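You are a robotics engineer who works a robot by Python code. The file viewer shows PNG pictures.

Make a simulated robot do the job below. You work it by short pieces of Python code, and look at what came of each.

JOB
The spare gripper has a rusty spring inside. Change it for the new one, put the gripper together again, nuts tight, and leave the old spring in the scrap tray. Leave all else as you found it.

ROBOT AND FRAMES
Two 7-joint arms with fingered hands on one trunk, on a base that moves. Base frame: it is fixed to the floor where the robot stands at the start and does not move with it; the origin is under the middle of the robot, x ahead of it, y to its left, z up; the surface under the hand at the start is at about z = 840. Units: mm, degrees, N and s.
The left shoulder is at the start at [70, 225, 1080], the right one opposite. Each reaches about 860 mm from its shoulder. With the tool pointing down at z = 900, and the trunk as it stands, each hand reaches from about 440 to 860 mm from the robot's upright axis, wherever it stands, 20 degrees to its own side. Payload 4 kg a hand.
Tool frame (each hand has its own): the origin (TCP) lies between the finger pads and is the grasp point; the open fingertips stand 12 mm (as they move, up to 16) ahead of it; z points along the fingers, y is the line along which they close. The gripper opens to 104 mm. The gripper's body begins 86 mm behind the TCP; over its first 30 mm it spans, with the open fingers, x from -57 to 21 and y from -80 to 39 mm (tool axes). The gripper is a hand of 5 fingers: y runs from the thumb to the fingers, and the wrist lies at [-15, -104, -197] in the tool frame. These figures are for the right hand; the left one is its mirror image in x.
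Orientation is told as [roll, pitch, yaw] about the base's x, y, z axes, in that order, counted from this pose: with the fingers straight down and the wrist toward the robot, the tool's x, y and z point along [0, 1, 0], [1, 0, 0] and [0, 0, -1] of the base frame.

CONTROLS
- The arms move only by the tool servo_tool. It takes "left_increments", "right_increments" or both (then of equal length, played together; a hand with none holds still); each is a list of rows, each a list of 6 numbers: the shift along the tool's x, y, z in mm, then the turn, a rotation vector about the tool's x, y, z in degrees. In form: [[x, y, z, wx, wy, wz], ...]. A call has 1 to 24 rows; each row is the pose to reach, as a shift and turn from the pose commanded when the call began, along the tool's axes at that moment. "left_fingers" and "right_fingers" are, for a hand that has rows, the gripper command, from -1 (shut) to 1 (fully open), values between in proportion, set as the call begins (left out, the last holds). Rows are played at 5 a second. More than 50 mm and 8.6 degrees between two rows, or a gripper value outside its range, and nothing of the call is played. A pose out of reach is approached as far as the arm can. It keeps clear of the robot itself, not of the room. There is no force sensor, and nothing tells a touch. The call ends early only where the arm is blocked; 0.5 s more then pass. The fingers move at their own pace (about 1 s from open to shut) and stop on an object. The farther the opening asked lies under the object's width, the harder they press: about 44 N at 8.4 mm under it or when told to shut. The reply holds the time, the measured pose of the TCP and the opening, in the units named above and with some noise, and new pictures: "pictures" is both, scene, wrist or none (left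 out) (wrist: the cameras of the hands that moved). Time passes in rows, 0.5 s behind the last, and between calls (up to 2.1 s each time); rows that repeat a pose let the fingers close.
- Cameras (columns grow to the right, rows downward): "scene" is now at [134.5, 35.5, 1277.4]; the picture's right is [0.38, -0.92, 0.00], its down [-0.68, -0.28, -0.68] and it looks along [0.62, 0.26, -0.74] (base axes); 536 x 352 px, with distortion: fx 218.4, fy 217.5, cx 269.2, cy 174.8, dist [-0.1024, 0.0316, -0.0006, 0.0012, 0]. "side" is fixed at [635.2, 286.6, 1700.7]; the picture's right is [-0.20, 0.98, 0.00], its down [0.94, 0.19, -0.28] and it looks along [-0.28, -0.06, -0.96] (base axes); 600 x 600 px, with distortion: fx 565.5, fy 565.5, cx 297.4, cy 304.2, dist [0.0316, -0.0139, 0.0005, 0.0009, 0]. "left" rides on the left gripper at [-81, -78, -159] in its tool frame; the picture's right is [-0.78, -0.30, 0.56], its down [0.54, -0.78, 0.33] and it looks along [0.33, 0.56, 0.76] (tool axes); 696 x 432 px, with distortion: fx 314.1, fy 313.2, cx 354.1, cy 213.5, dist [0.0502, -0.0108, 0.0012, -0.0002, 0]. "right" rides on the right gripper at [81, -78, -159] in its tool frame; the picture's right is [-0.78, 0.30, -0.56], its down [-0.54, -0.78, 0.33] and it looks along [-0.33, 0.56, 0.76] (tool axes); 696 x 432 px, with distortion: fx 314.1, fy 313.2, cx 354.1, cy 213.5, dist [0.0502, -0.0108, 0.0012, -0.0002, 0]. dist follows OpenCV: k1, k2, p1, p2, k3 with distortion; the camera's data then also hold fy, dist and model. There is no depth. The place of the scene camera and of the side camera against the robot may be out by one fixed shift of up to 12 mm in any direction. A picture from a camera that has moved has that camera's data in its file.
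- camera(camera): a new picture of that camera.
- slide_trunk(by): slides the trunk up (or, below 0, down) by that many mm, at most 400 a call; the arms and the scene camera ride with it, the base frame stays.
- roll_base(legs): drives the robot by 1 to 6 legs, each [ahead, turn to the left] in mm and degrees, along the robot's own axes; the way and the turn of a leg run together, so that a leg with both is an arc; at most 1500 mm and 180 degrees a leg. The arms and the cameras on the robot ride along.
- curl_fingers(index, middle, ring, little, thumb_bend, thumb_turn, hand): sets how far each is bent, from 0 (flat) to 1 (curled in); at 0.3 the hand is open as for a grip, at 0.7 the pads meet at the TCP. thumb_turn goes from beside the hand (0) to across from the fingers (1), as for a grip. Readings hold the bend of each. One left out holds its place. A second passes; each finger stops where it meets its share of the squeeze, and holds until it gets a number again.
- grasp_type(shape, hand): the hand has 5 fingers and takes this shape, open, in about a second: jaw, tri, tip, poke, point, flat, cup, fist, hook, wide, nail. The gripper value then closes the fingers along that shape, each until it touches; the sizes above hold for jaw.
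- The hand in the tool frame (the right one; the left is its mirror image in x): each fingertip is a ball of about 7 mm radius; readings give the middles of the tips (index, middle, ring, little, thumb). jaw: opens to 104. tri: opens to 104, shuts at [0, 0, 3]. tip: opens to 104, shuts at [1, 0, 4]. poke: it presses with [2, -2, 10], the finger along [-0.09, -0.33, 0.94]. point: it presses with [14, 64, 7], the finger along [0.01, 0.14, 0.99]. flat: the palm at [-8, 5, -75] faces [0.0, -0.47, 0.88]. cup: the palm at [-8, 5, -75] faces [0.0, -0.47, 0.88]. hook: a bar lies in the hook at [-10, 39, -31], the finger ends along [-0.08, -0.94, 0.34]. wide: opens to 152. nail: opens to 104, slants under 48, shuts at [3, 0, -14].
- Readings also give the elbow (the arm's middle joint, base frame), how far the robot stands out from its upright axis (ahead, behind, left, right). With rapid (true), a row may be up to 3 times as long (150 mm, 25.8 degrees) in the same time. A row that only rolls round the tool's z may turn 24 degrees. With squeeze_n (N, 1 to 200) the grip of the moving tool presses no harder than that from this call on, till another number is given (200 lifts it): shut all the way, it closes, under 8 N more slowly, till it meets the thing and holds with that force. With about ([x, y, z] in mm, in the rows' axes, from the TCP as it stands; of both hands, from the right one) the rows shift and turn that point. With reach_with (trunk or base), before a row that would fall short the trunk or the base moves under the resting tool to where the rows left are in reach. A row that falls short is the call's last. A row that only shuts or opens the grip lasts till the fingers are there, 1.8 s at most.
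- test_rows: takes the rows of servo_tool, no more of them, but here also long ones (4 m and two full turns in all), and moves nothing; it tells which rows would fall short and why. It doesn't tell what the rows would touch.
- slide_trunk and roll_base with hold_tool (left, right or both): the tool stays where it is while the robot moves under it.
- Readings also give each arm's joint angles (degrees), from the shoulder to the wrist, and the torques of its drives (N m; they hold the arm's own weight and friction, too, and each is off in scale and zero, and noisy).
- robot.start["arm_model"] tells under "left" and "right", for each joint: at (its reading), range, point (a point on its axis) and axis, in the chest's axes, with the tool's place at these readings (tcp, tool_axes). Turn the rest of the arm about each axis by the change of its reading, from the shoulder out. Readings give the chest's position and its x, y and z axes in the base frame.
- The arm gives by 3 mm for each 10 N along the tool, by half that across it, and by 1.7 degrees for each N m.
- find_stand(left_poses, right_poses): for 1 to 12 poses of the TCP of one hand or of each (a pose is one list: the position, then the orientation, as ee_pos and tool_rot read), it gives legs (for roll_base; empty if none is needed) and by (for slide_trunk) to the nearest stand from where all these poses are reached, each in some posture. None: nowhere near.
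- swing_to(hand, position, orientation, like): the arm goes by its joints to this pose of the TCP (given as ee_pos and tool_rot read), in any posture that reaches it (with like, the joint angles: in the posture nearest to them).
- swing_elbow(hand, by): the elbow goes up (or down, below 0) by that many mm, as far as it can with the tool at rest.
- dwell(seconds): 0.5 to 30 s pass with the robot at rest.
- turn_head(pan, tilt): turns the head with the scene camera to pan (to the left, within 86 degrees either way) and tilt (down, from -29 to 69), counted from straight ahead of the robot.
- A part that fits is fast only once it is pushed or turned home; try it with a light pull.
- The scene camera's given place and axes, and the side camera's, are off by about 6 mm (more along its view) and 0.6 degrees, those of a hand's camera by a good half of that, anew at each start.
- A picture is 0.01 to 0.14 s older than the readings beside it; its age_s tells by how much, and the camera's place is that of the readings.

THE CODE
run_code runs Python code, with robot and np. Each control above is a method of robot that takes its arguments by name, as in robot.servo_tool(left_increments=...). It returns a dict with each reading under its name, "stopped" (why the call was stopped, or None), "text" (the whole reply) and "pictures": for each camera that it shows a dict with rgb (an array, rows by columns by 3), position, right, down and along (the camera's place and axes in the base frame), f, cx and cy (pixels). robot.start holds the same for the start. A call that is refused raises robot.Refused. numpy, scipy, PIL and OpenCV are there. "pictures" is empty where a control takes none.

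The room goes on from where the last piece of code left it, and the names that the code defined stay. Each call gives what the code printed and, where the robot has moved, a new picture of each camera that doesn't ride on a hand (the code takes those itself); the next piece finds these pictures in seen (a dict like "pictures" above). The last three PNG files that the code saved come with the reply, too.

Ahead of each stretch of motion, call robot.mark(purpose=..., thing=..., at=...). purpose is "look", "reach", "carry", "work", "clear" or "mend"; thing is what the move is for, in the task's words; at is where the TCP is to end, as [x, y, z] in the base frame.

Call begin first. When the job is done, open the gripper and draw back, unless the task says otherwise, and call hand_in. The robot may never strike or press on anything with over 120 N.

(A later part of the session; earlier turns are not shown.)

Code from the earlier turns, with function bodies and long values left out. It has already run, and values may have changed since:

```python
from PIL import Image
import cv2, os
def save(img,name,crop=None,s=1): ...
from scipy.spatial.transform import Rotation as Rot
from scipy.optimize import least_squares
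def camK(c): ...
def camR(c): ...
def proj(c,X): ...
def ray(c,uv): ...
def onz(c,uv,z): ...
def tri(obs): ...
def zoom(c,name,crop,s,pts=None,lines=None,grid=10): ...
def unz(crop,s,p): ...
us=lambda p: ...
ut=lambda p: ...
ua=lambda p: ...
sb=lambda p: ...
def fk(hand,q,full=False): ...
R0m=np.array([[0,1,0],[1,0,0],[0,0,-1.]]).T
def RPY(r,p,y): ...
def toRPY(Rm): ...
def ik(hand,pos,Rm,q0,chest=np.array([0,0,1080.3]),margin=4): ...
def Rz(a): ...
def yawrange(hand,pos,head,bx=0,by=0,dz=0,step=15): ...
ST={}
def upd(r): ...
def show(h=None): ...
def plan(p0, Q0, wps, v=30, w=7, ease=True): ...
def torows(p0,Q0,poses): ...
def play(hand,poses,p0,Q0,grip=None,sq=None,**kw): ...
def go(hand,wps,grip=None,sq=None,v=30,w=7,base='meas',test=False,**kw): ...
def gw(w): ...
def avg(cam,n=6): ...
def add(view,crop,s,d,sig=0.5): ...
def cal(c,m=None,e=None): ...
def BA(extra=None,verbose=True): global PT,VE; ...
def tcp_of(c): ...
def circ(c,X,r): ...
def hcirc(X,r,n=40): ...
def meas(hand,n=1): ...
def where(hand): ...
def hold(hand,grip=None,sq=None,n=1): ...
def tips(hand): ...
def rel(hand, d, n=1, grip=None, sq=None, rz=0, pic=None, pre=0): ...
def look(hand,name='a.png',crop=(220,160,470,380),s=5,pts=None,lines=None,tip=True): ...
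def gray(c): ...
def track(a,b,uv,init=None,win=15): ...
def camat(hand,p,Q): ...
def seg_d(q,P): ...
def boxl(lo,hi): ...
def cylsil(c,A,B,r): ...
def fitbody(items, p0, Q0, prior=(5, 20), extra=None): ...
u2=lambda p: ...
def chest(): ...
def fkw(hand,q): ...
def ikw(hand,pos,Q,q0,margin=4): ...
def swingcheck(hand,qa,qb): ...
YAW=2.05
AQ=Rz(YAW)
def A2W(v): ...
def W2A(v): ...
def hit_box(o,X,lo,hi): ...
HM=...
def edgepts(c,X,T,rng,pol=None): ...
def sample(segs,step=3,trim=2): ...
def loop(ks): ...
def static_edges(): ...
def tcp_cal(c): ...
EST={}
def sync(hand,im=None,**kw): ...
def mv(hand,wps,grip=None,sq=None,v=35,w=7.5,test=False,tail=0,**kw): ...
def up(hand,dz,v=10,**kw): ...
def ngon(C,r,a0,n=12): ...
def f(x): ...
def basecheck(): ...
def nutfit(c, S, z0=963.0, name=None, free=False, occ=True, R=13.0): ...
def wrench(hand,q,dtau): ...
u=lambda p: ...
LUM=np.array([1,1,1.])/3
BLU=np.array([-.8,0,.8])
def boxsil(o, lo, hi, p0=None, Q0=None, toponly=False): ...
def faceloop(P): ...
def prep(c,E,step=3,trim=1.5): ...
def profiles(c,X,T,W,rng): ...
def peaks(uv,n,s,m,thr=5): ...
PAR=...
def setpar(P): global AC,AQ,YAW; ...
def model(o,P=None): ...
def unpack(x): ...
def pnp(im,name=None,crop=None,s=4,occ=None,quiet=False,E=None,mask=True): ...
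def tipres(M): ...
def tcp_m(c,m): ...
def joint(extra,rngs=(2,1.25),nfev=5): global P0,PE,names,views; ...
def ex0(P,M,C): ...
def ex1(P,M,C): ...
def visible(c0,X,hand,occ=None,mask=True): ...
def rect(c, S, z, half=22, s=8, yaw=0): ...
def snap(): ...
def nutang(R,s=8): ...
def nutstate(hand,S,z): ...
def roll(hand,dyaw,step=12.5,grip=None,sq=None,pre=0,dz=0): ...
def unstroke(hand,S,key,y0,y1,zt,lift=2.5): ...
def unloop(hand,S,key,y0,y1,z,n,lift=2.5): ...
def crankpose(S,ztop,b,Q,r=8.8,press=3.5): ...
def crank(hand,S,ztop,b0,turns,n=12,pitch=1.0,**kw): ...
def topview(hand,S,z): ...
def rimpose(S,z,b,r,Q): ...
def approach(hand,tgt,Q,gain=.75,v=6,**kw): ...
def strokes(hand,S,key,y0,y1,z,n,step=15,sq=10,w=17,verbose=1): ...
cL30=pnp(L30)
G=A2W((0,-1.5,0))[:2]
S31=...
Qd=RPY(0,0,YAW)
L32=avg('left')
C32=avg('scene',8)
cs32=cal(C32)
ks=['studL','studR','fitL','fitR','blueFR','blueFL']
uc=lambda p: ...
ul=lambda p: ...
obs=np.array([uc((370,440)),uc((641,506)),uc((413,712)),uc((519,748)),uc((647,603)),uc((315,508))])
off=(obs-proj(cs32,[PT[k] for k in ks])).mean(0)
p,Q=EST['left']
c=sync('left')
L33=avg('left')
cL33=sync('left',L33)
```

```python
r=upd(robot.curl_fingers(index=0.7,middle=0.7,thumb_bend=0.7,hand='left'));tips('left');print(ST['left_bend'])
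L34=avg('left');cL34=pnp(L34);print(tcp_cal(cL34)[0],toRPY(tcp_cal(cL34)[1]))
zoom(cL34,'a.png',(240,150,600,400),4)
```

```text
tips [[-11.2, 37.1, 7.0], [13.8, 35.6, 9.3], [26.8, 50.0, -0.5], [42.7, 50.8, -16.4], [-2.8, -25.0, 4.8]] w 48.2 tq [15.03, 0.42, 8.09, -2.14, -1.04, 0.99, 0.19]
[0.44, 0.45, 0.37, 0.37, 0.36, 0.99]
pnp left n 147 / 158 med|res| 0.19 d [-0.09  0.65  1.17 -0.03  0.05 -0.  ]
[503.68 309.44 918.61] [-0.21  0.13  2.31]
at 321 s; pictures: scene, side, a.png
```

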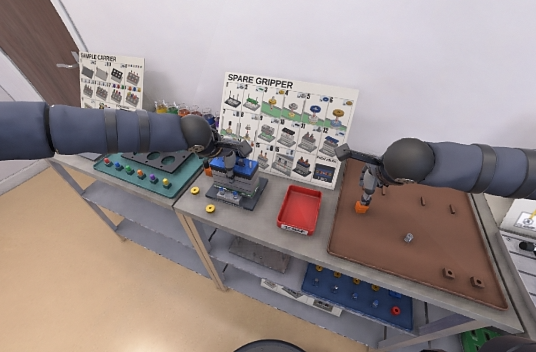

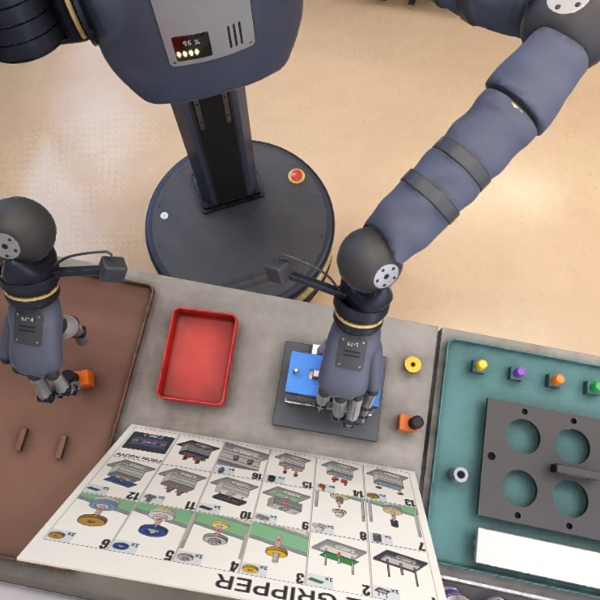

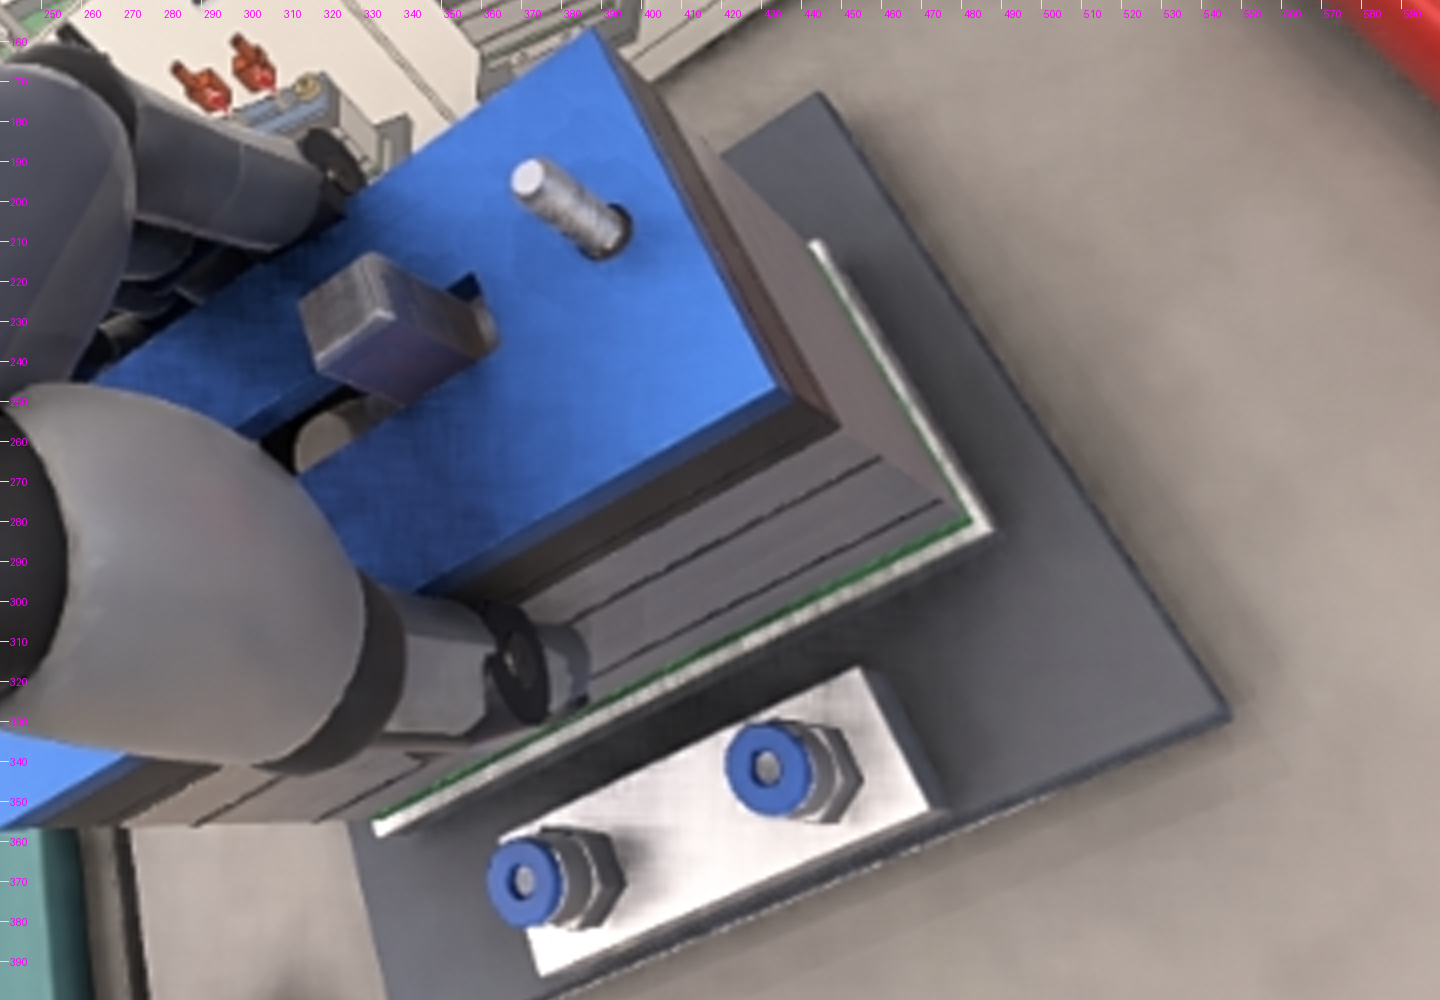

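```python
robot.mark(purpose='work',thing='housing with its plates',at=[506,310,1030])
tq0=np.array([16.5,0.14,8.29,-1.6,-0.5,0.43,0.18])
STACK=False
def model(o,P=None):
    P=P or PAR
    E=[(*e,LUM) for e in faceloop([PT[k] for k in['whiteFL','whiteFR','whiteBR','whiteBL']])]
    E+=[(*e,-LUM) for e in boxsil(o,(-P['aw'],-P['al'],843),(P['aw'],P['al'],P['az']),toponly=True)]
    E+=[(*e,LUM) for e in faceloop([PT[k] for k in['pedFL','pedFR','pedBR','pedBL']])]
    if STACK: E+=[(*e,BLU) for e in boxsil(o,(-P['bw'],-P['bl'],P['bb']),(P['bw'],P['bl'],P['bt']),A2W((P['box'],P['boy'],0)),Rz(YAW+P['boa']))]
    return E
up('left',12,v=3);tips('left')
L35=avg('left');cL35=pnp(L35,occ=[((-31,-65,868),(31,65,965))]);print(tcp_cal(cL35)[0],toRPY(tcp_cal(cL35)[1]))
print('wrench',wrench('left',ST['left_joint angles'],np.array(ST['left_joint torques'])-tq0))
zoom(cL35,'a.png',(240,150,600,400),4)
```

```text
left est [505.85 310.11 927.36] [-0.04  0.14  2.19] meas-est [-2.58  0.64 -7.73] [ 0.08  0.45 -0.15] w 48.2 t 322.1
tips [[-9.8, 38.1, 7.6], [14.3, 37.5, 10.6], [26.8, 50.0, -0.5], [42.7, 50.8, -16.4], [-2.8, -25.0, 4.8]] w 48.2 tq [21.82, 0.38, 14.13, -3.62, -1.25, 1.9, 0.17]
pnp left n 65 / 68 med|res| 0.1 d [-0.33 -0.08  0.33  0.02  0.02 -0.  ]
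[502.77 309.66 919.81] [0.06 0.61 2.04]
wrench [ 3.48 -1.34 11.08 -0.04  0.03 -0.26]
at 322 s; pictures: scene, side, a.png
```

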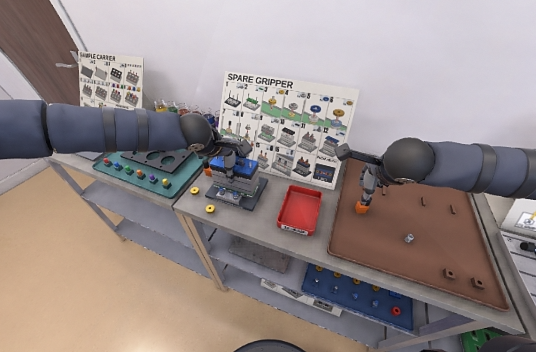

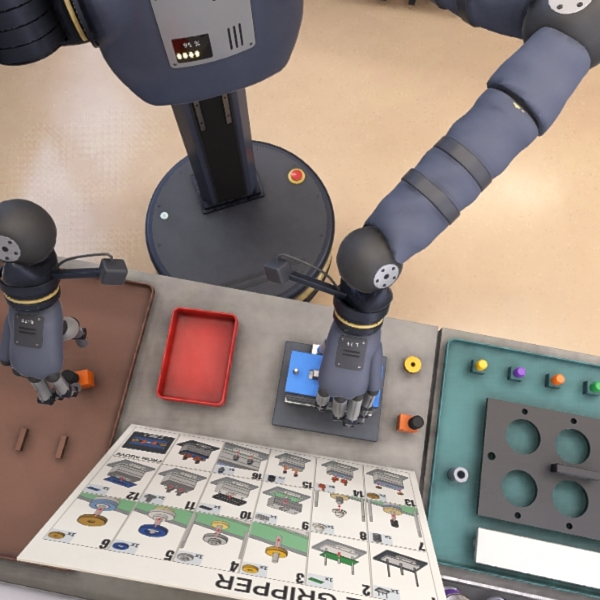

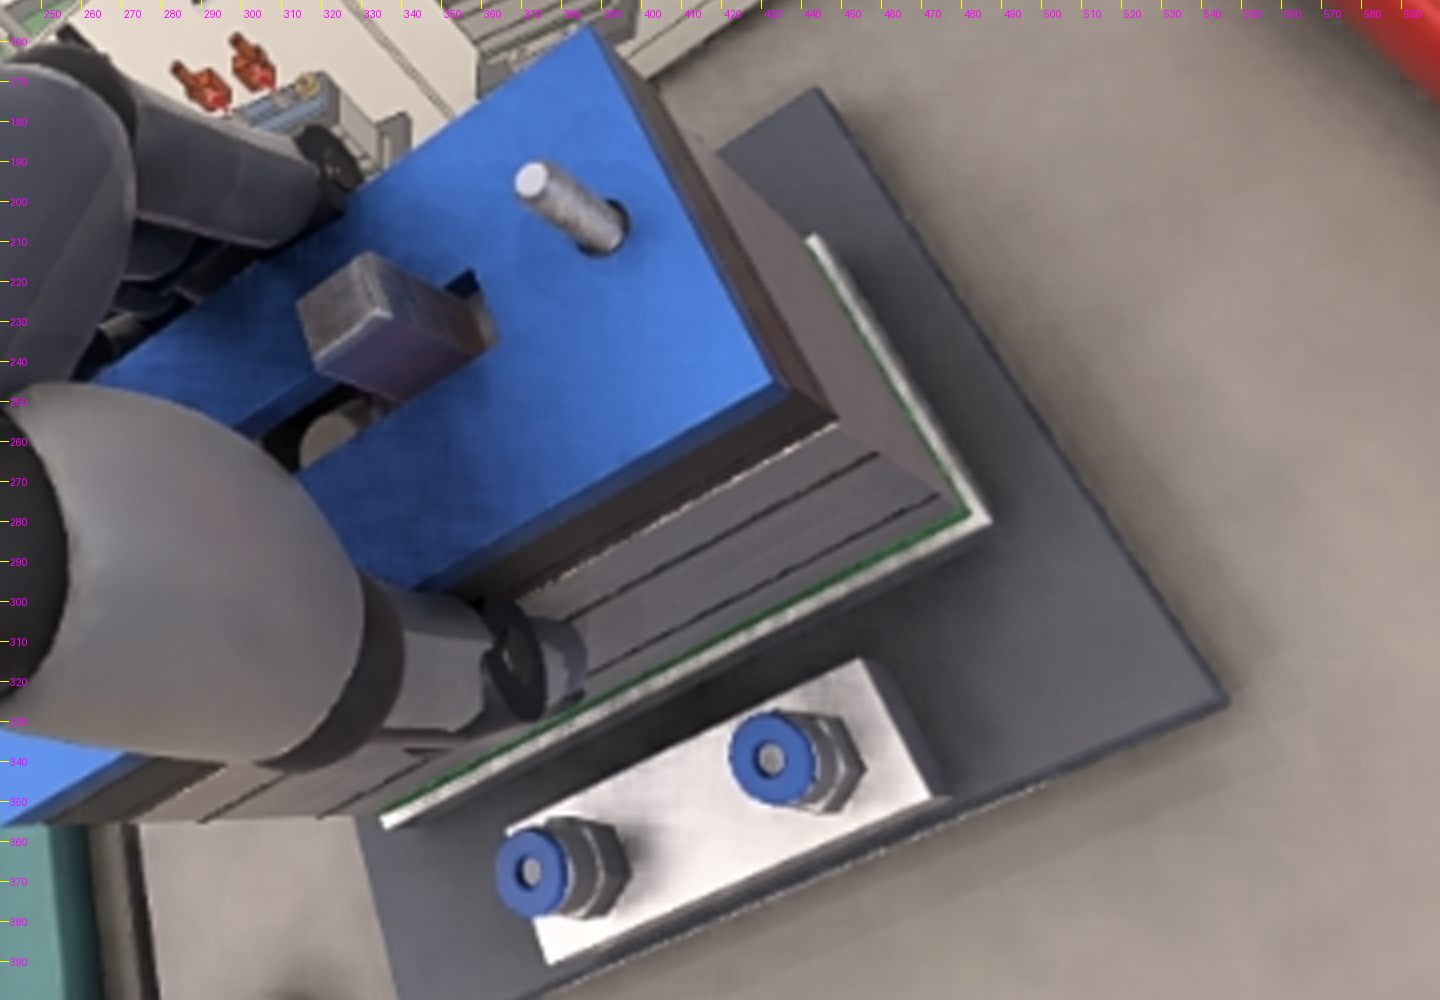

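```python
HB0=869.2
def stackmodel(c,p,Q):
    # local frame: middle of the housing's underside; edges with colour rules
    o=c['position'];H=930.2-HB0
    E=[(*e,BLU) for e in boxsil(o,(-27.9,-62,952.35-HB0),(27.9,62,953.3-HB0),p,Q)]
    return E
def stackfit(c,p0,Q0,name=None,crop=(240,150,600,400),s=4,lines=None):
    hand=c['cam'];H=930.2-HB0
    def EE(p,Q):
        E=stackmodel(c,p,Q);W=lambda v:p+Q@np.array(v,float)
        for z,sg in((882.7,1),(884.8,-1),(912.1,1),(915.1,-1)): E.append((W((-28,-60,z-HB0)),W((-28,60,z-HB0)),W((-28,0,z-HB0+sg*5)),-LUM))
        E.append((W((-28,-60,930.6-HB0)),W((-28,60,930.6-HB0)),W((-28,0,70)),-LUM))
        return E
    p,Q=p0,Q0
    for rng in(5,2.5,1.25):
        E=EE(p,Q);X,T,Wc,I=prep(c,E,2.5);uv=proj(c,X)
        vis=np.array([cv2.pointPolygonTest(HM[hand].astype(np.float32),(float(a),float(b)),False)<0 for a,b in uv]) if hand in HM else np.ones(len(X),bool)
        if rng>2: vis&=(I<len(E)-5)|(I==len(E)-1)
        X,T,Wc=X[vis],T[vis],Wc[vis];uv,n,ss,m=profiles(c,X,T,Wc,rng);q,ok=peaks(uv,n,ss,m,3);Xl=(X-p)@Q
        cen=np.array([0,0,50.])
        def pose(x):
            Qn=Rot.from_rotvec(np.radians(x[3:])).as_matrix()@Q0;return p0+Q0@cen+x[:3]-Qn@cen,Qn
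        def f(x):
            pp,QQ=pose(x);e=((proj(c,pp+Xl[ok]@QQ.T)-q[ok])*n[ok]).sum(1);k=.3*rng
            return np.r_[np.sign(e)*np.sqrt(np.log1p((e/k)**2))*.6,x/np.array([3,3,3,2,2,2])]
        sol=least_squares(f,np.zeros(6) if rng==5 else sol.x);p,Q=pose(sol.x)
    sd=np.sqrt(np.diag(np.linalg.inv(sol.jac.T@sol.jac)))
    print('stack asm',W2A(p),'rot',Rot.from_matrix(AQ.T@Q).as_euler('xyz',degrees=True),'n',ok.sum(),'sd',sd)
    if name: zoom(c,name,crop,s,lines=[np.array(e[:2]) for e in EE(p,Q)]+[p+L@Q.T for L in boxl((-28,-62,0),(28,62,H))[:1]]+(lines or []))
    return p,Q
def stackocc(p): 
    a=W2A(p);return [((a[0]-31,a[1]-65,a[2]-1),(a[0]+31,a[1]+65,a[2]+86))]
sp0=A2W((0,0,HB0))
stackfit(cL33,sp0,AQ);stackfit(cL34,sp0,AQ);sp,sQ=stackfit(cL35,sp0,AQ)
p,Q=tcp_cal(cL35);SH=(Q.T@(sp-p),Q.T@sQ);print(SH[0])
def stacklook(name='a.png',**kw):
    global SH
    im=avg('left',5);p,Q=tcp_of(im);c=pnp(im,occ=stackocc(p+Q@SH[0]));p,Q=tcp_cal(c);print('hand asm',W2A(p),toRPY(Q),'cmd',W2A(EST['left'][0]))
    sp,sQ=stackfit(c,p+Q@SH[0],Q@SH[1],name,**kw);SH=(Q.T@(sp-p),Q.T@sQ);print('  in hand',SH[0],Rot.from_matrix(R0m@SH[1]).as_euler('xyz',degrees=True))
    print('  wrench',wrench('left',ST['left_joint angles'],np.array(ST['left_joint torques'])-tq0)[:3]);return c,sp,sQ
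p,Q=EST['left'];mv('left',[(p+[-1.5,0,10],Q,3)]);tips('left')
c,sp,sQ=stacklook()
```

```text
stack asm [  0.1    0.02 869.03] rot [0.35 0.1  0.01] n 122 sd [0.1  0.15 0.2  0.16 0.1  0.11]
stack asm [  1.37   1.03 868.92] rot [ 0.98 -0.59 -0.03] n 137 sd [0.09 0.16 0.2  0.17 0.11 0.12]
stack asm [  1.06   0.93 869.76] rot [ 0.8  -0.4  -0.31] n 92 sd [0.13 0.17 0.21 0.18 0.16 0.12]
[ 2.57  5.4  49.99]
left est [504.35 310.11 937.36] [-0.04  0.14  2.19] meas-est [-1.7   0.88 -9.32] [ 0.24  0.51 -0.18] w 49.1 t 323.3
tips [[-10.7, 39.5, 6.6], [14.3, 37.5, 10.6], [26.8, 50.0, -0.5], [42.7, 50.8, -16.4], [-2.8, -25.0, 4.8]] w 49.1 tq [24.29, 2.36, 15.02, -4.92, -1.49, 1.91, 0.31]
pnp left n 114 / 116 med|res| 0.15 d [-0.58 -1.34 -0.5  -0.01  0.03 -0.04]
hand asm [ -4.27  -1.58 927.85] [0.19 0.69 1.97] cmd [ -2.21  -1.29 937.36]
stack asm [ -0.51   0.95 878.17] rot [ 1.08  0.34 -0.64] n 66 sd [0.3  0.25 0.25 0.26 0.32 0.13]
  in hand [ 2.36  4.35 49.64] [ 0.89 -0.35 -0.58]
  wrench [ 3.36  0.28 15.37]
at 323 s; pictures: scene, side, a.png
```

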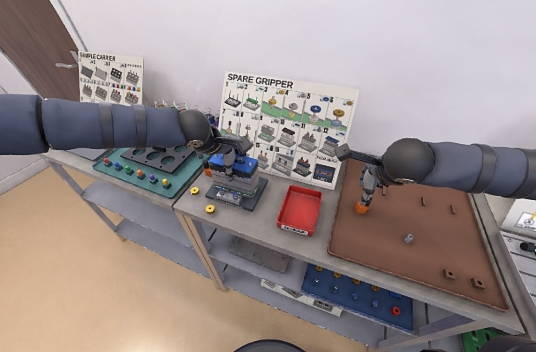

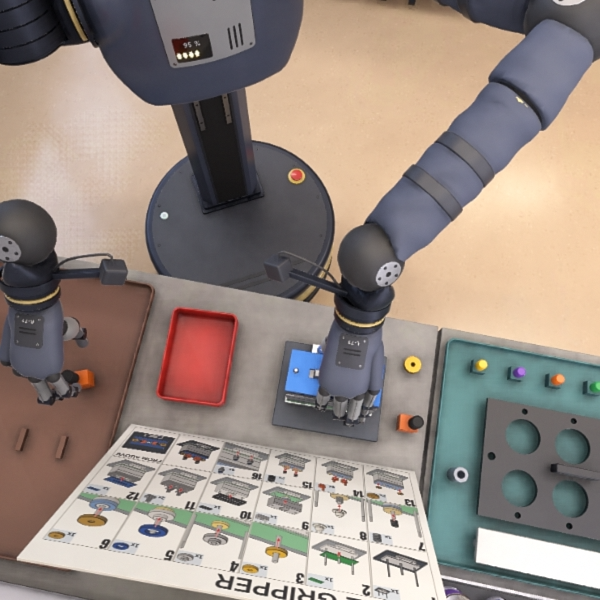

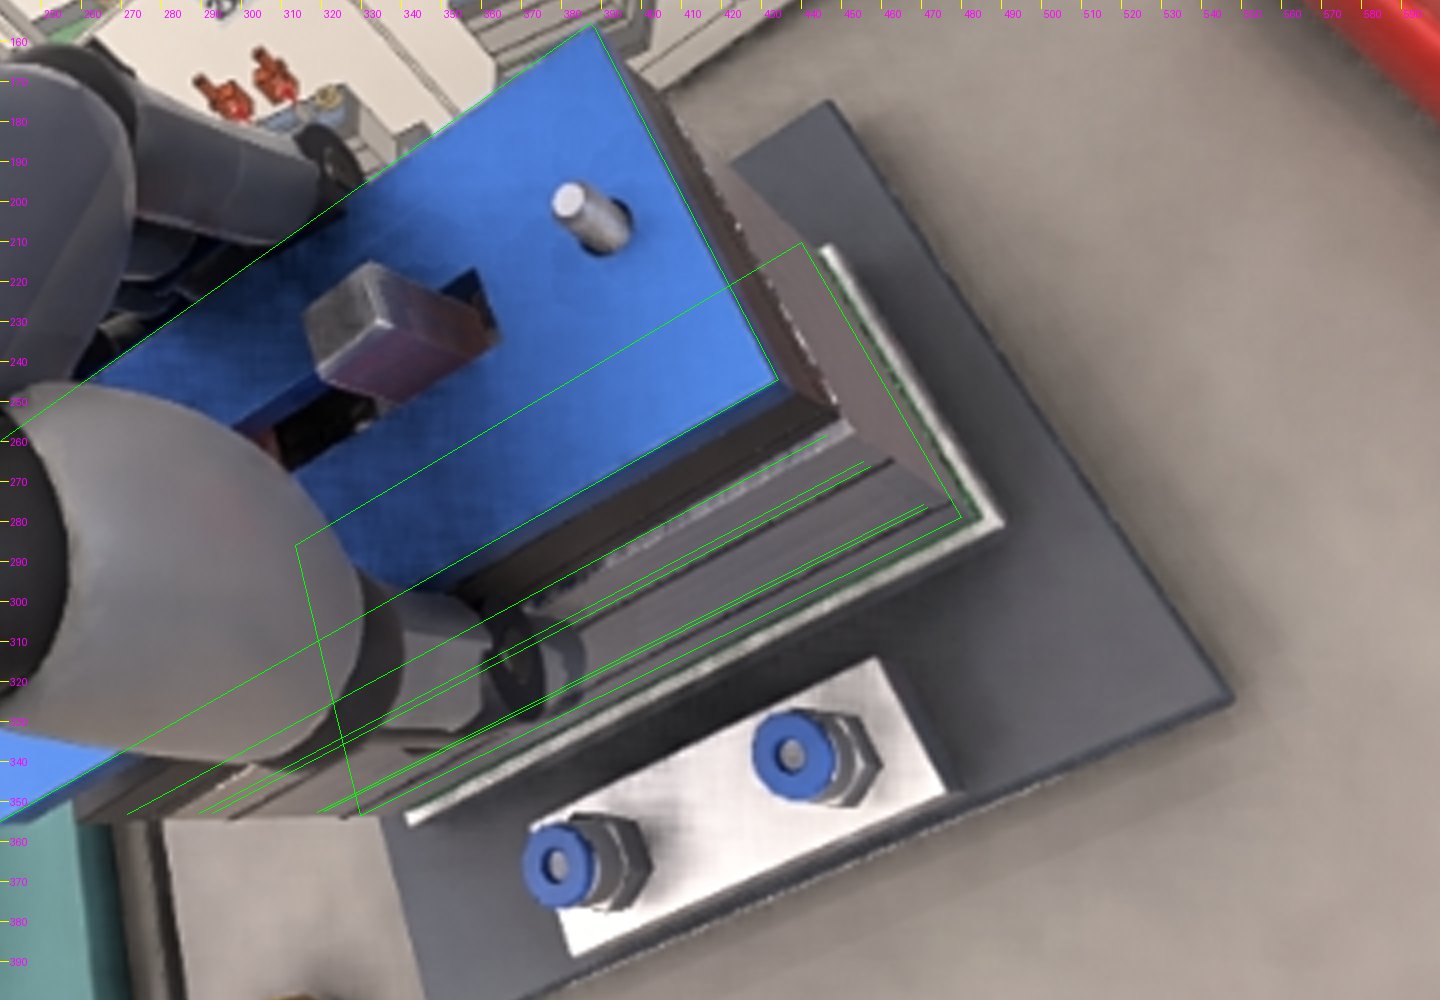

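```python
C36=avg('scene',12);L36=avg('left',8);S36=avg('side',8)
zoom(C36,'a.png',(195,125,275,215),12)
a=zoom(L35,None,(380,200,500,320),6);b=zoom(L36,None,(380,200,500,320),6)
Image.fromarray(np.hstack([a,b])).save('b.png')
zoom(S36,'c.png',(275,350,400,445),10)
```

```text
at 323 s; pictures: a.png, b.png, c.png
```

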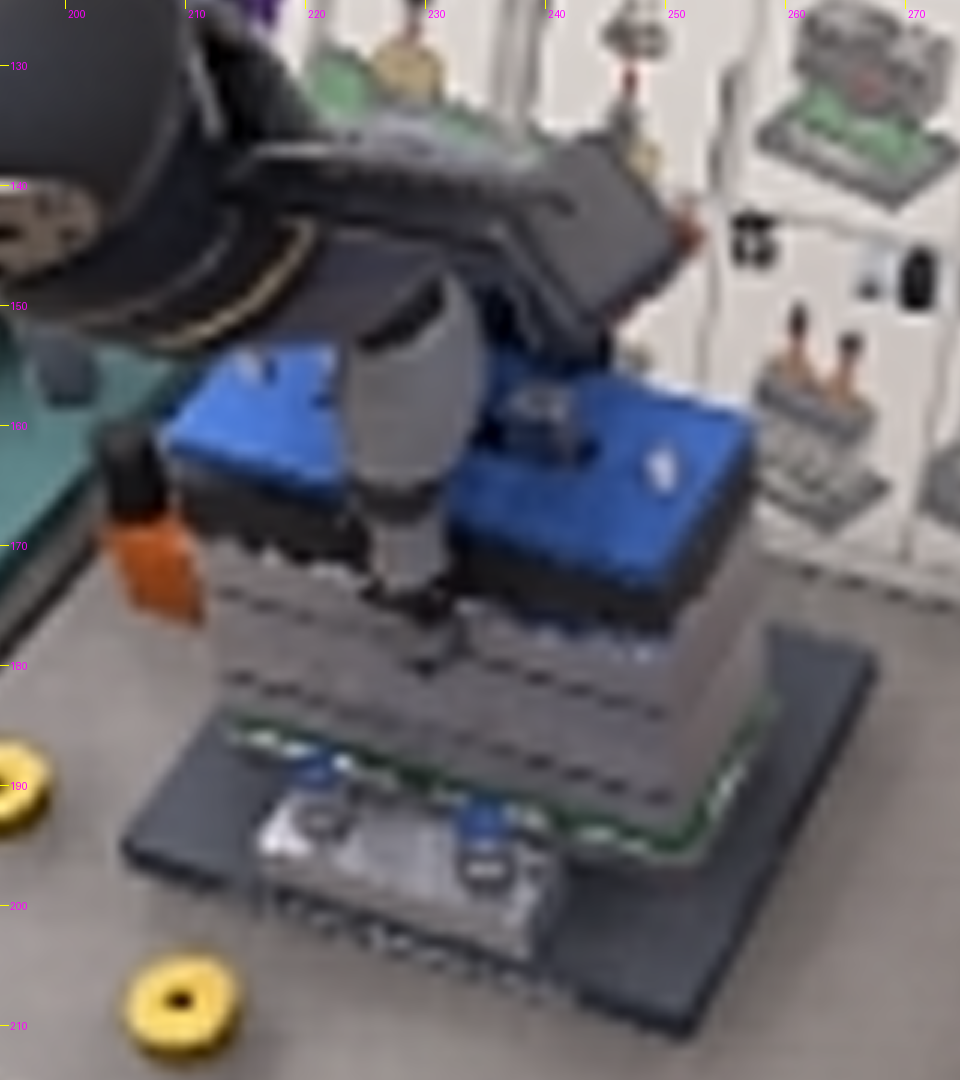

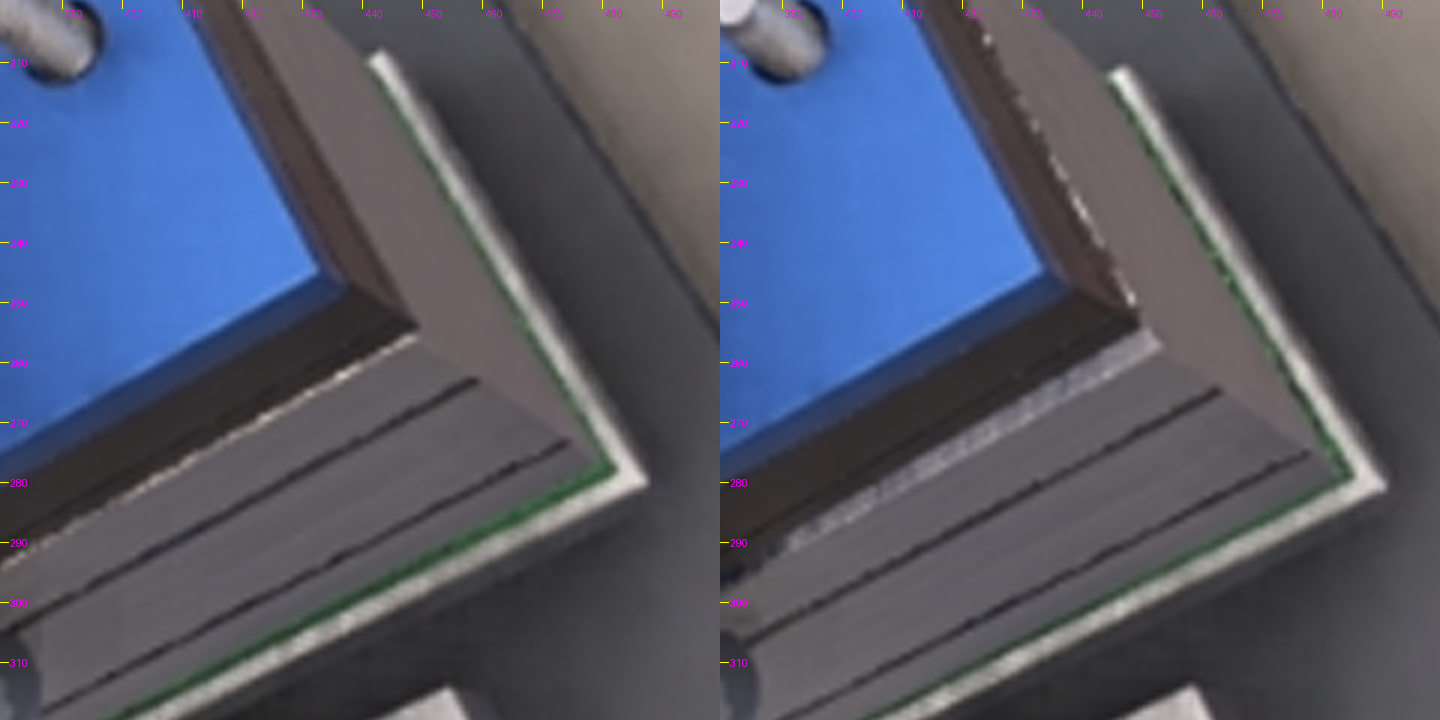

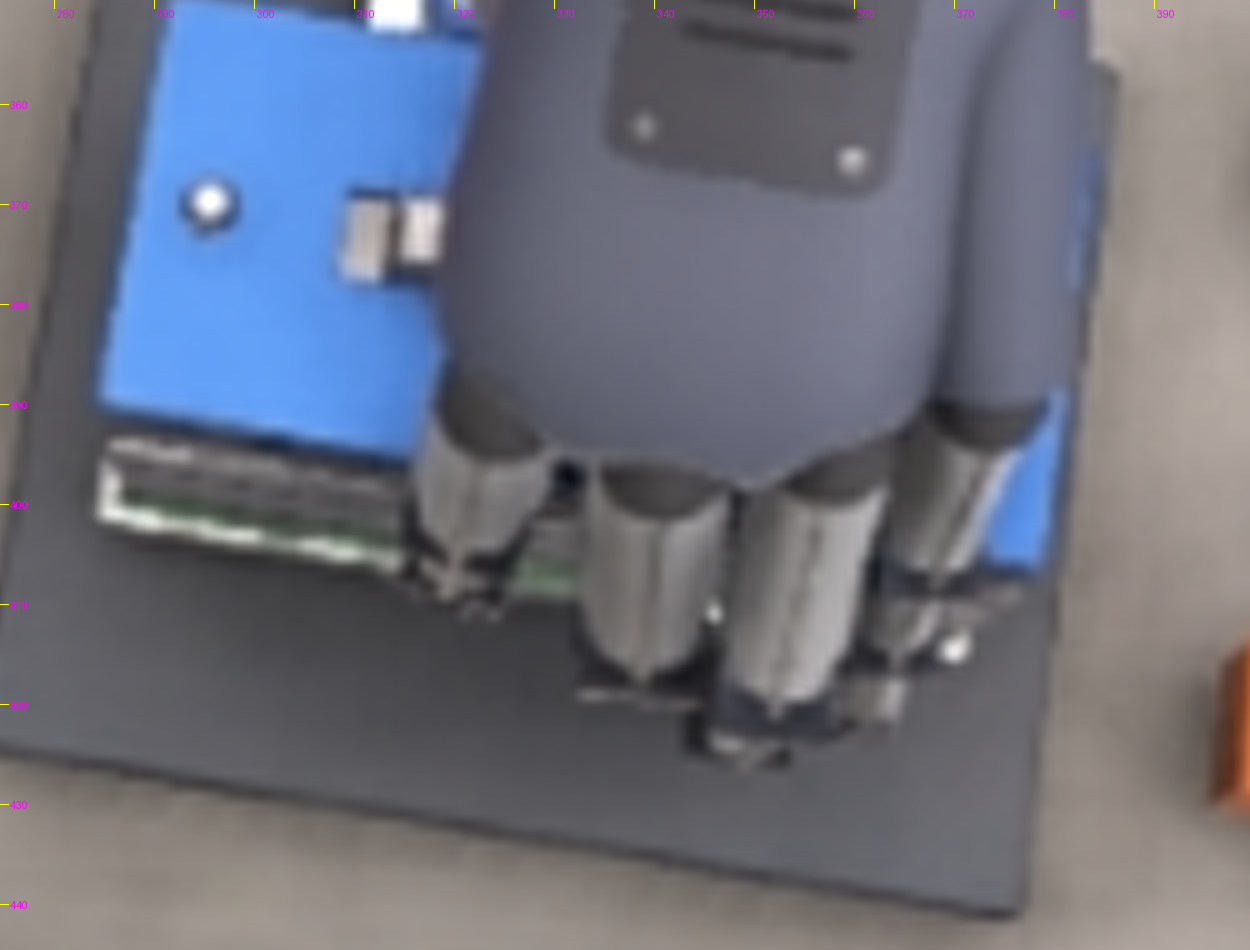

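```python
u=lambda p:unz((380,200),6,p)
for im,cc_,pts in [(L35,cL35,[(419,333),(480,379),(571,440)]),(L36,pnp(L36,occ=stackocc(sp)),[(440,346),(502,390),(588,453)])]:
    for dz in (0,2,4,6,8):
        o=[W2A(onz(cc_,u(p),z+dz))[:2]-[-28,-62] for p,z in zip(pts,(930,913.6,883.7))];print(dz,np.round(o,1).tolist())
    print()
```

```text
pnp left n 113 / 115 med|res| 0.14 d [-0.59 -1.35 -0.47 -0.01  0.03 -0.04]
0 [[0.6, -0.1], [0.2, 0.1], [0.2, -0.0]]
2 [[-0.1, -0.4], [-0.4, -0.2], [-0.3, -0.3]]
4 [[-0.9, -0.7], [-1.1, -0.5], [-0.9, -0.6]]
6 [[-1.6, -1.1], [-1.7, -0.8], [-1.4, -0.8]]
8 [[-2.3, -1.4], [-2.4, -1.2], [-2.0, -1.1]]

0 [[1.0, 0.4], [0.4, 0.3], [-0.2, 0.4]]
2 [[0.3, 0.1], [-0.2, -0.0], [-0.7, 0.2]]
4 [[-0.4, -0.2], [-0.9, -0.3], [-1.2, -0.1]]
6 [[-1.0, -0.6], [-1.5, -0.6], [-1.7, -0.3]]
8 [[-1.7, -0.9], [-2.1, -0.9], [-2.3, -0.6]]
at 323 s; pictures: none, as the robot has not moved
```

```python
robot.mark(purpose='mend',thing='housing and plates back on their seat',at=[505,310,916])
p,Q=EST['left'];mv('left',[(p+[.8,0,-12],Q,4),(p+[1.5,0,-21],Q,3)]);tips('left')
L37=avg('left')
hold('left',gw(84),12);tips('left')
STACK=True
L38=avg('left');c=sync('left',L38);stackfit(c,sp0,AQ)
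a=zoom(L37,None,(290,150,500,330),4);b=zoom(L38,None,(290,150,500,330),4)
Image.fromarray(np.hstack([a,b])).save('a.png')
```

```text
left est [505.85 310.11 916.36] [-0.04  0.14  2.19] meas-est [-2.06 -0.11  8.95] [ 0.17 -0.18 -0.21] w 49.1 t 325.1
tips [[-10.7, 37.9, 7.4], [14.3, 37.5, 10.6], [26.8, 50.0, -0.5], [42.7, 50.8, -16.4], [-0.5, -24.7, 5.7]] w 49.1 tq [13.82, -0.99, 8.12, -2.85, -1.05, 1.37, 0.24]
tips [[-11.2, 41.3, 6.4], [13.8, 38.2, 10.1], [27.2, 52.3, -0.4], [42.7, 50.8, -16.4], [-1.2, -30.8, 5.1]] w 77.3 tq [15.35, 0.18, 7.84, -2.09, -0.75, 0.73, 0.15]
pnp left n 128 / 164 med|res| 0.12 d [-0.44 -0.07 -0.75  0.01  0.01 -0.  ]
  sync left [506.01 308.81 918.75] [ 0.12 -0.02  1.76] asm [ -0.59  -2.65 918.75]
stack asm [ -3.23  -1.6  869.56] rot [-1.55  2.51  0.19] n 68 sd [0.24 0.58 0.82 0.47 0.29 0.21]
at 326 s; pictures: scene, side, a.png
```

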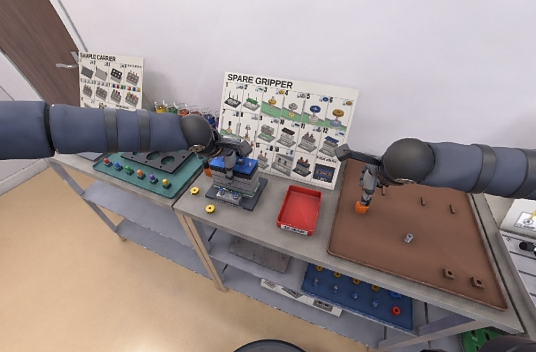

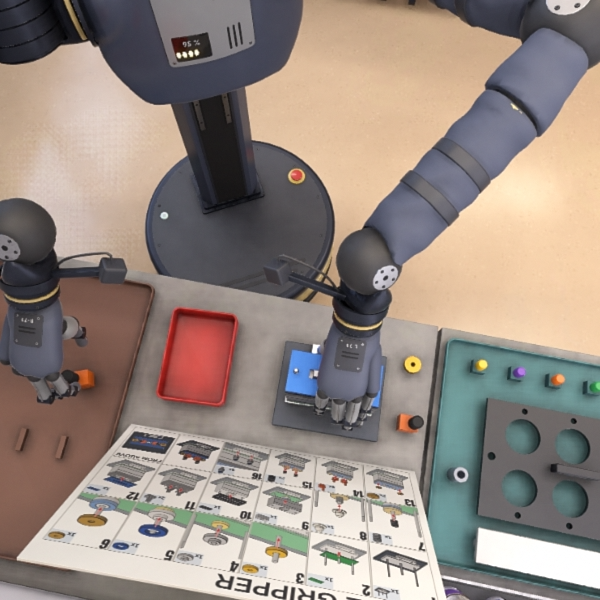

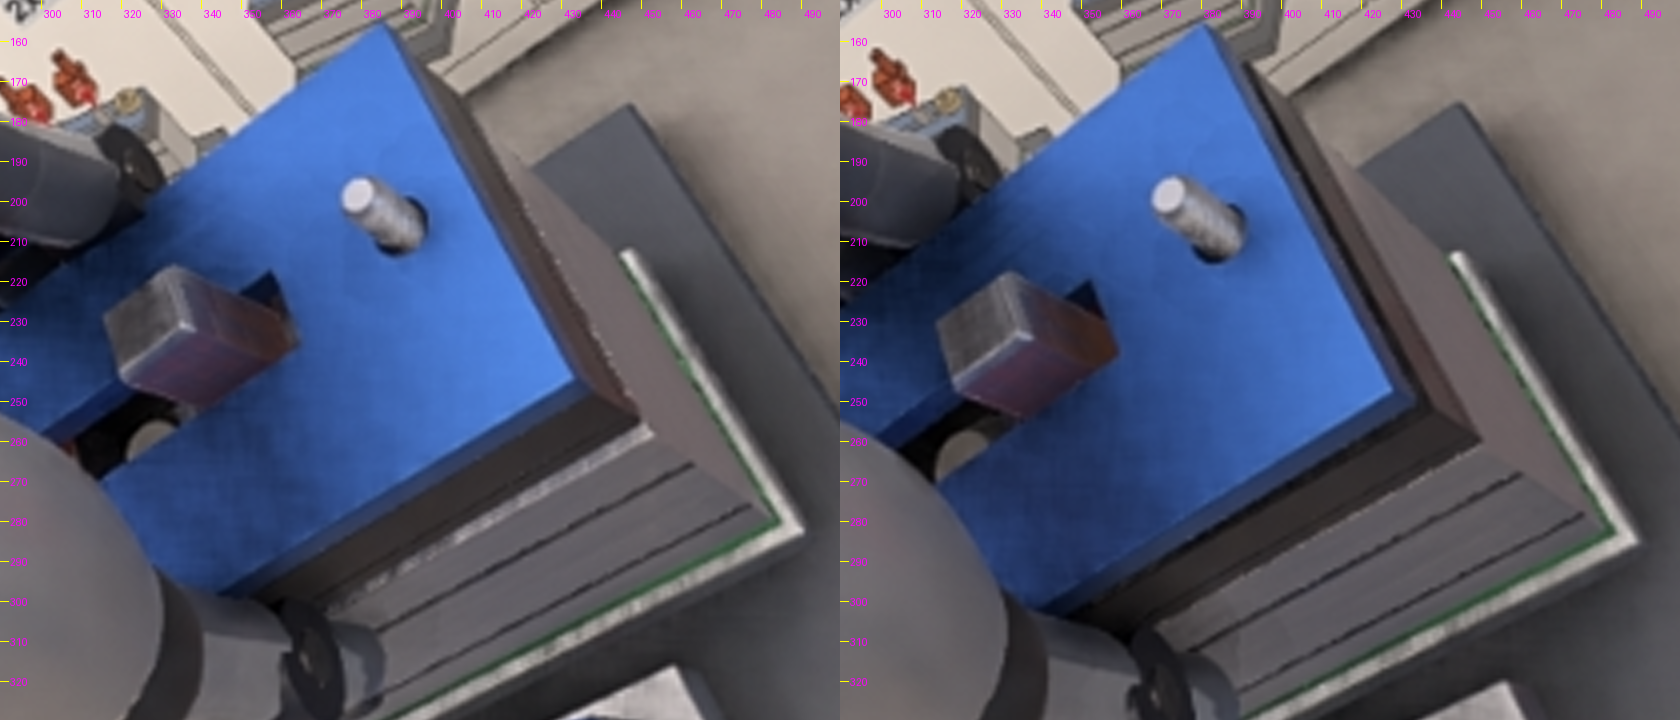

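```python
upd(robot.dwell(seconds=0.6));tips('left')
L39=avg('left');c=sync('left',L39);stackfit(c,sp0,AQ)
zoom(c,'a.png',(240,150,520,380),5)
C39=avg('scene',10);zoom(C39,'b.png',(195,125,275,215),10)
```

```text
tips [[-6.7, 55.2, 4.7], [10.4, 51.9, 4.0], [27.5, 49.5, 0.3], [42.2, 46.6, -14.0], [0.4, -54.5, 4.0]] w 95.7 tq [15.77, 0.71, 7.95, -1.42, -0.34, 0.48, 0.12]
pnp left n 130 / 165 med|res| 0.14 d [-1.19 -0.3  -1.1  -0.    0.06 -0.02]
  sync left [505.72 310.02 916.47] [0.15 0.18 1.82] asm [ -0.85  -1.43 916.47]
stack asm [ -2.79  -2.08 870.2 ] rot [-1.76  2.03  0.32] n 69 sd [0.22 0.51 0.74 0.42 0.32 0.19]
at 327 s; pictures: scene, side, a.png, b.png
```

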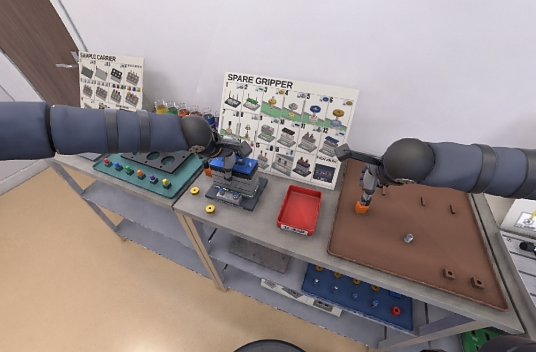

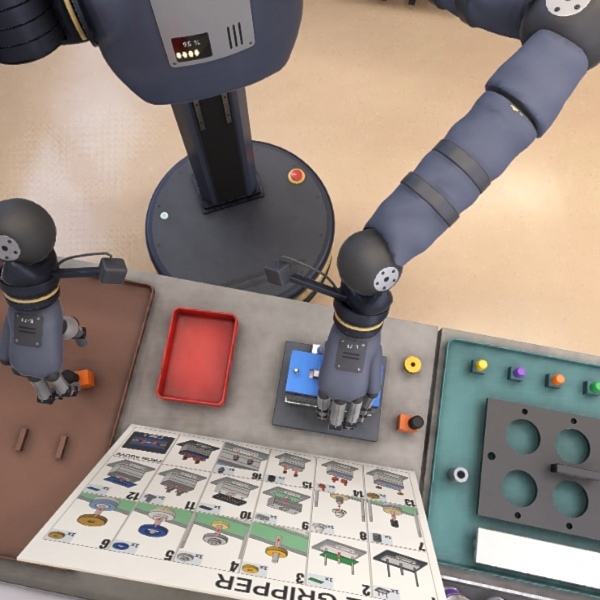

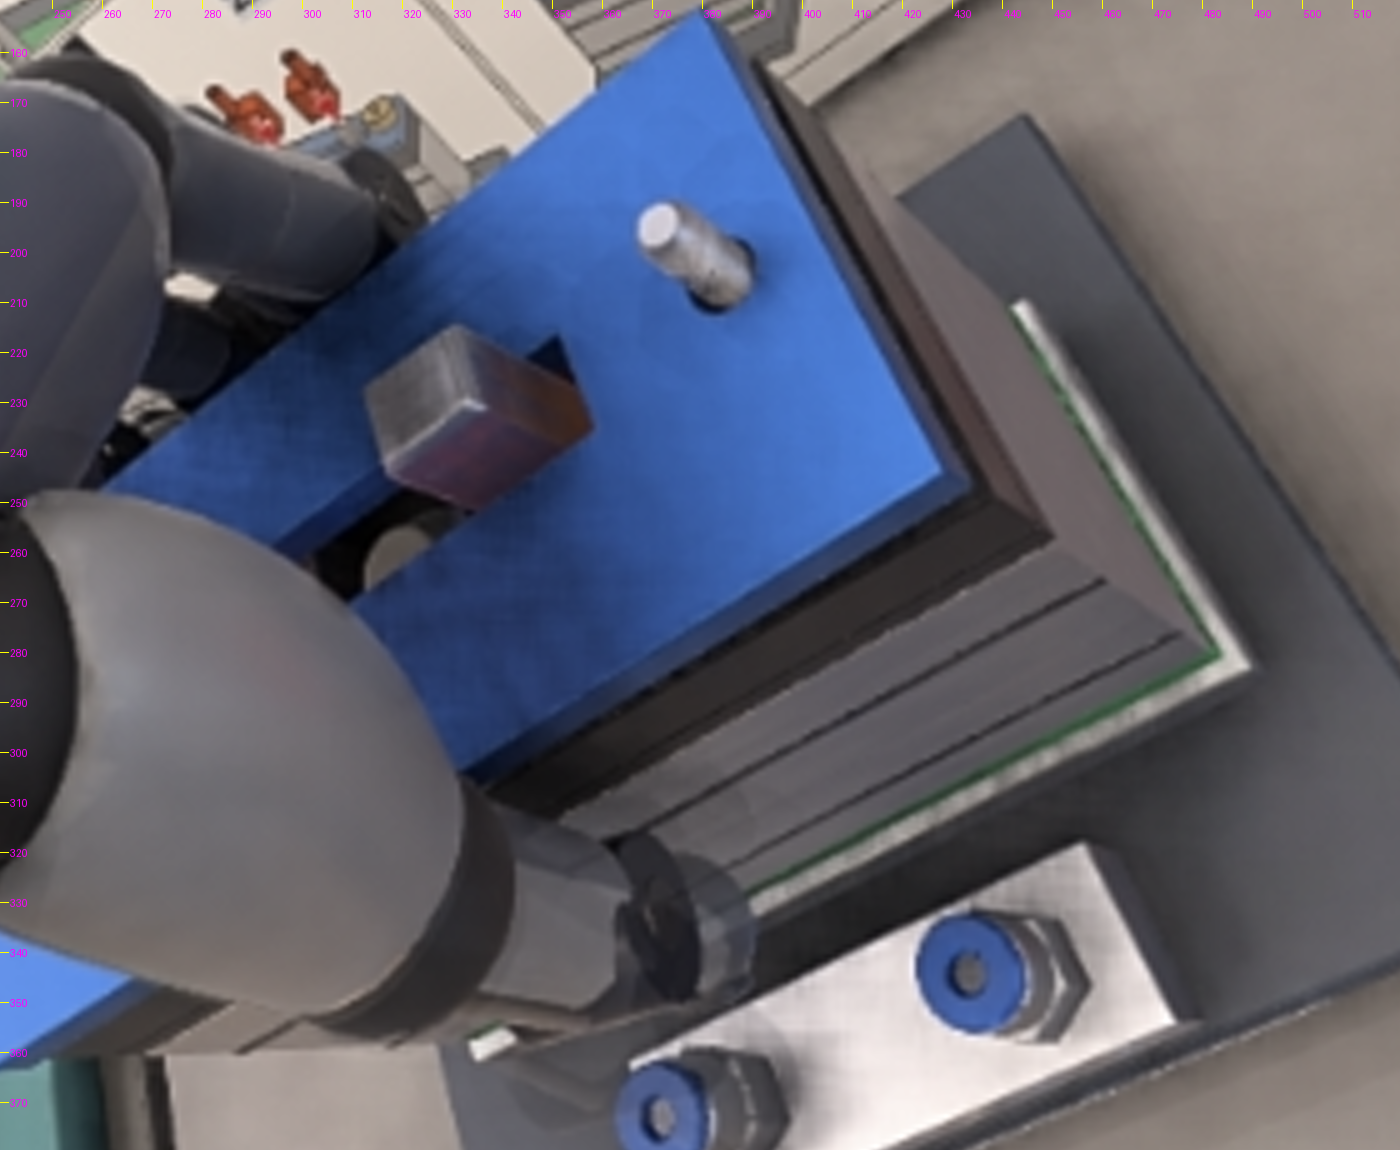

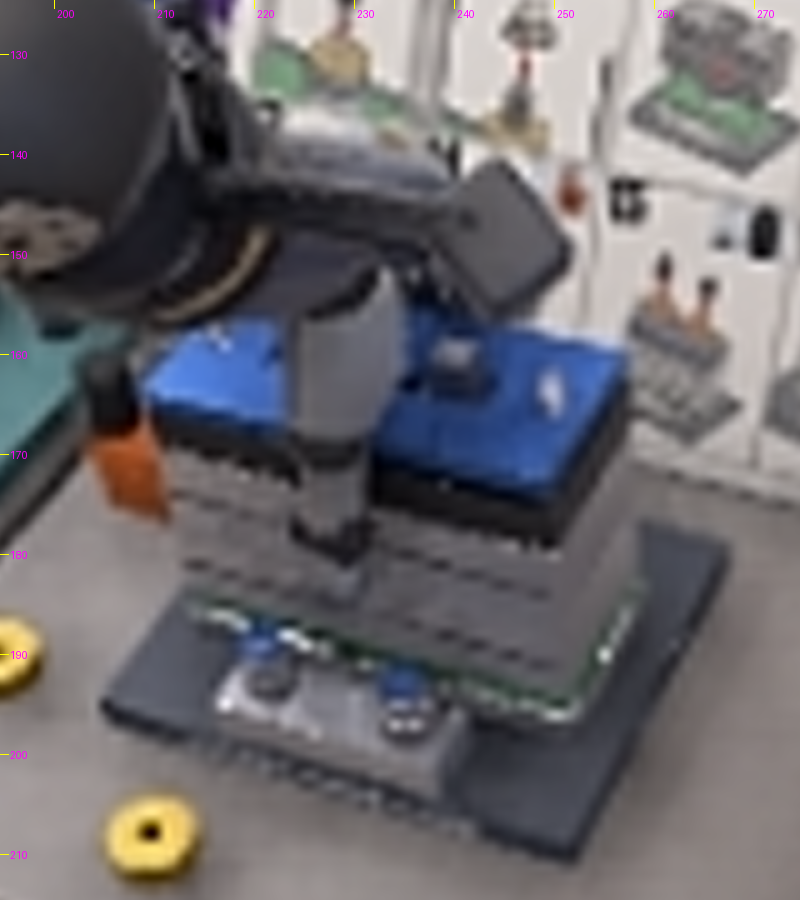

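```python
robot.mark(purpose='mend',thing='blue cover',at=[506,310,1000])
STACK=False
p,Q=EST['left'];mv('left',[(p+[0,0,25],Qd,12),((*A2W((0,0,0))[:2],1000),Qd,25)]);tips('left')
L40=avg('left');c=sync('left',L40,occ=stackocc(sp0));cL40=c
zoom(c,'a.png',(320,190,520,380),7)
C40=avg('scene',10);zoom(C40,'b.png',(195,135,275,215),12)
```

```text
left est [ 506.51  311.48 1000.  ] [0.   0.   2.03] meas-est [-1.14 -0.63  1.51] [0.1  0.02 0.41] w 84.4 t 328.7
tips [[-6.2, 48.6, 3.9], [11.2, 48.2, 4.3], [27.7, 48.7, 0.0], [42.3, 49.0, -15.3], [0.4, -51.5, 3.5]] w 84.4 tq [16.2, 0.92, 8.46, -1.78, -0.46, 0.56, 0.19]
pnp left n 76 / 81 med|res| 0.07 d [-0.03  0.66  0.57  0.02  0.    0.  ]
  sync left [ 505.31  311.22 1001.81] [0.12 0.02 2.44] asm [  -1.21   -0.22 1001.81]
at 329 s; pictures: scene, side, a.png, b.png
```

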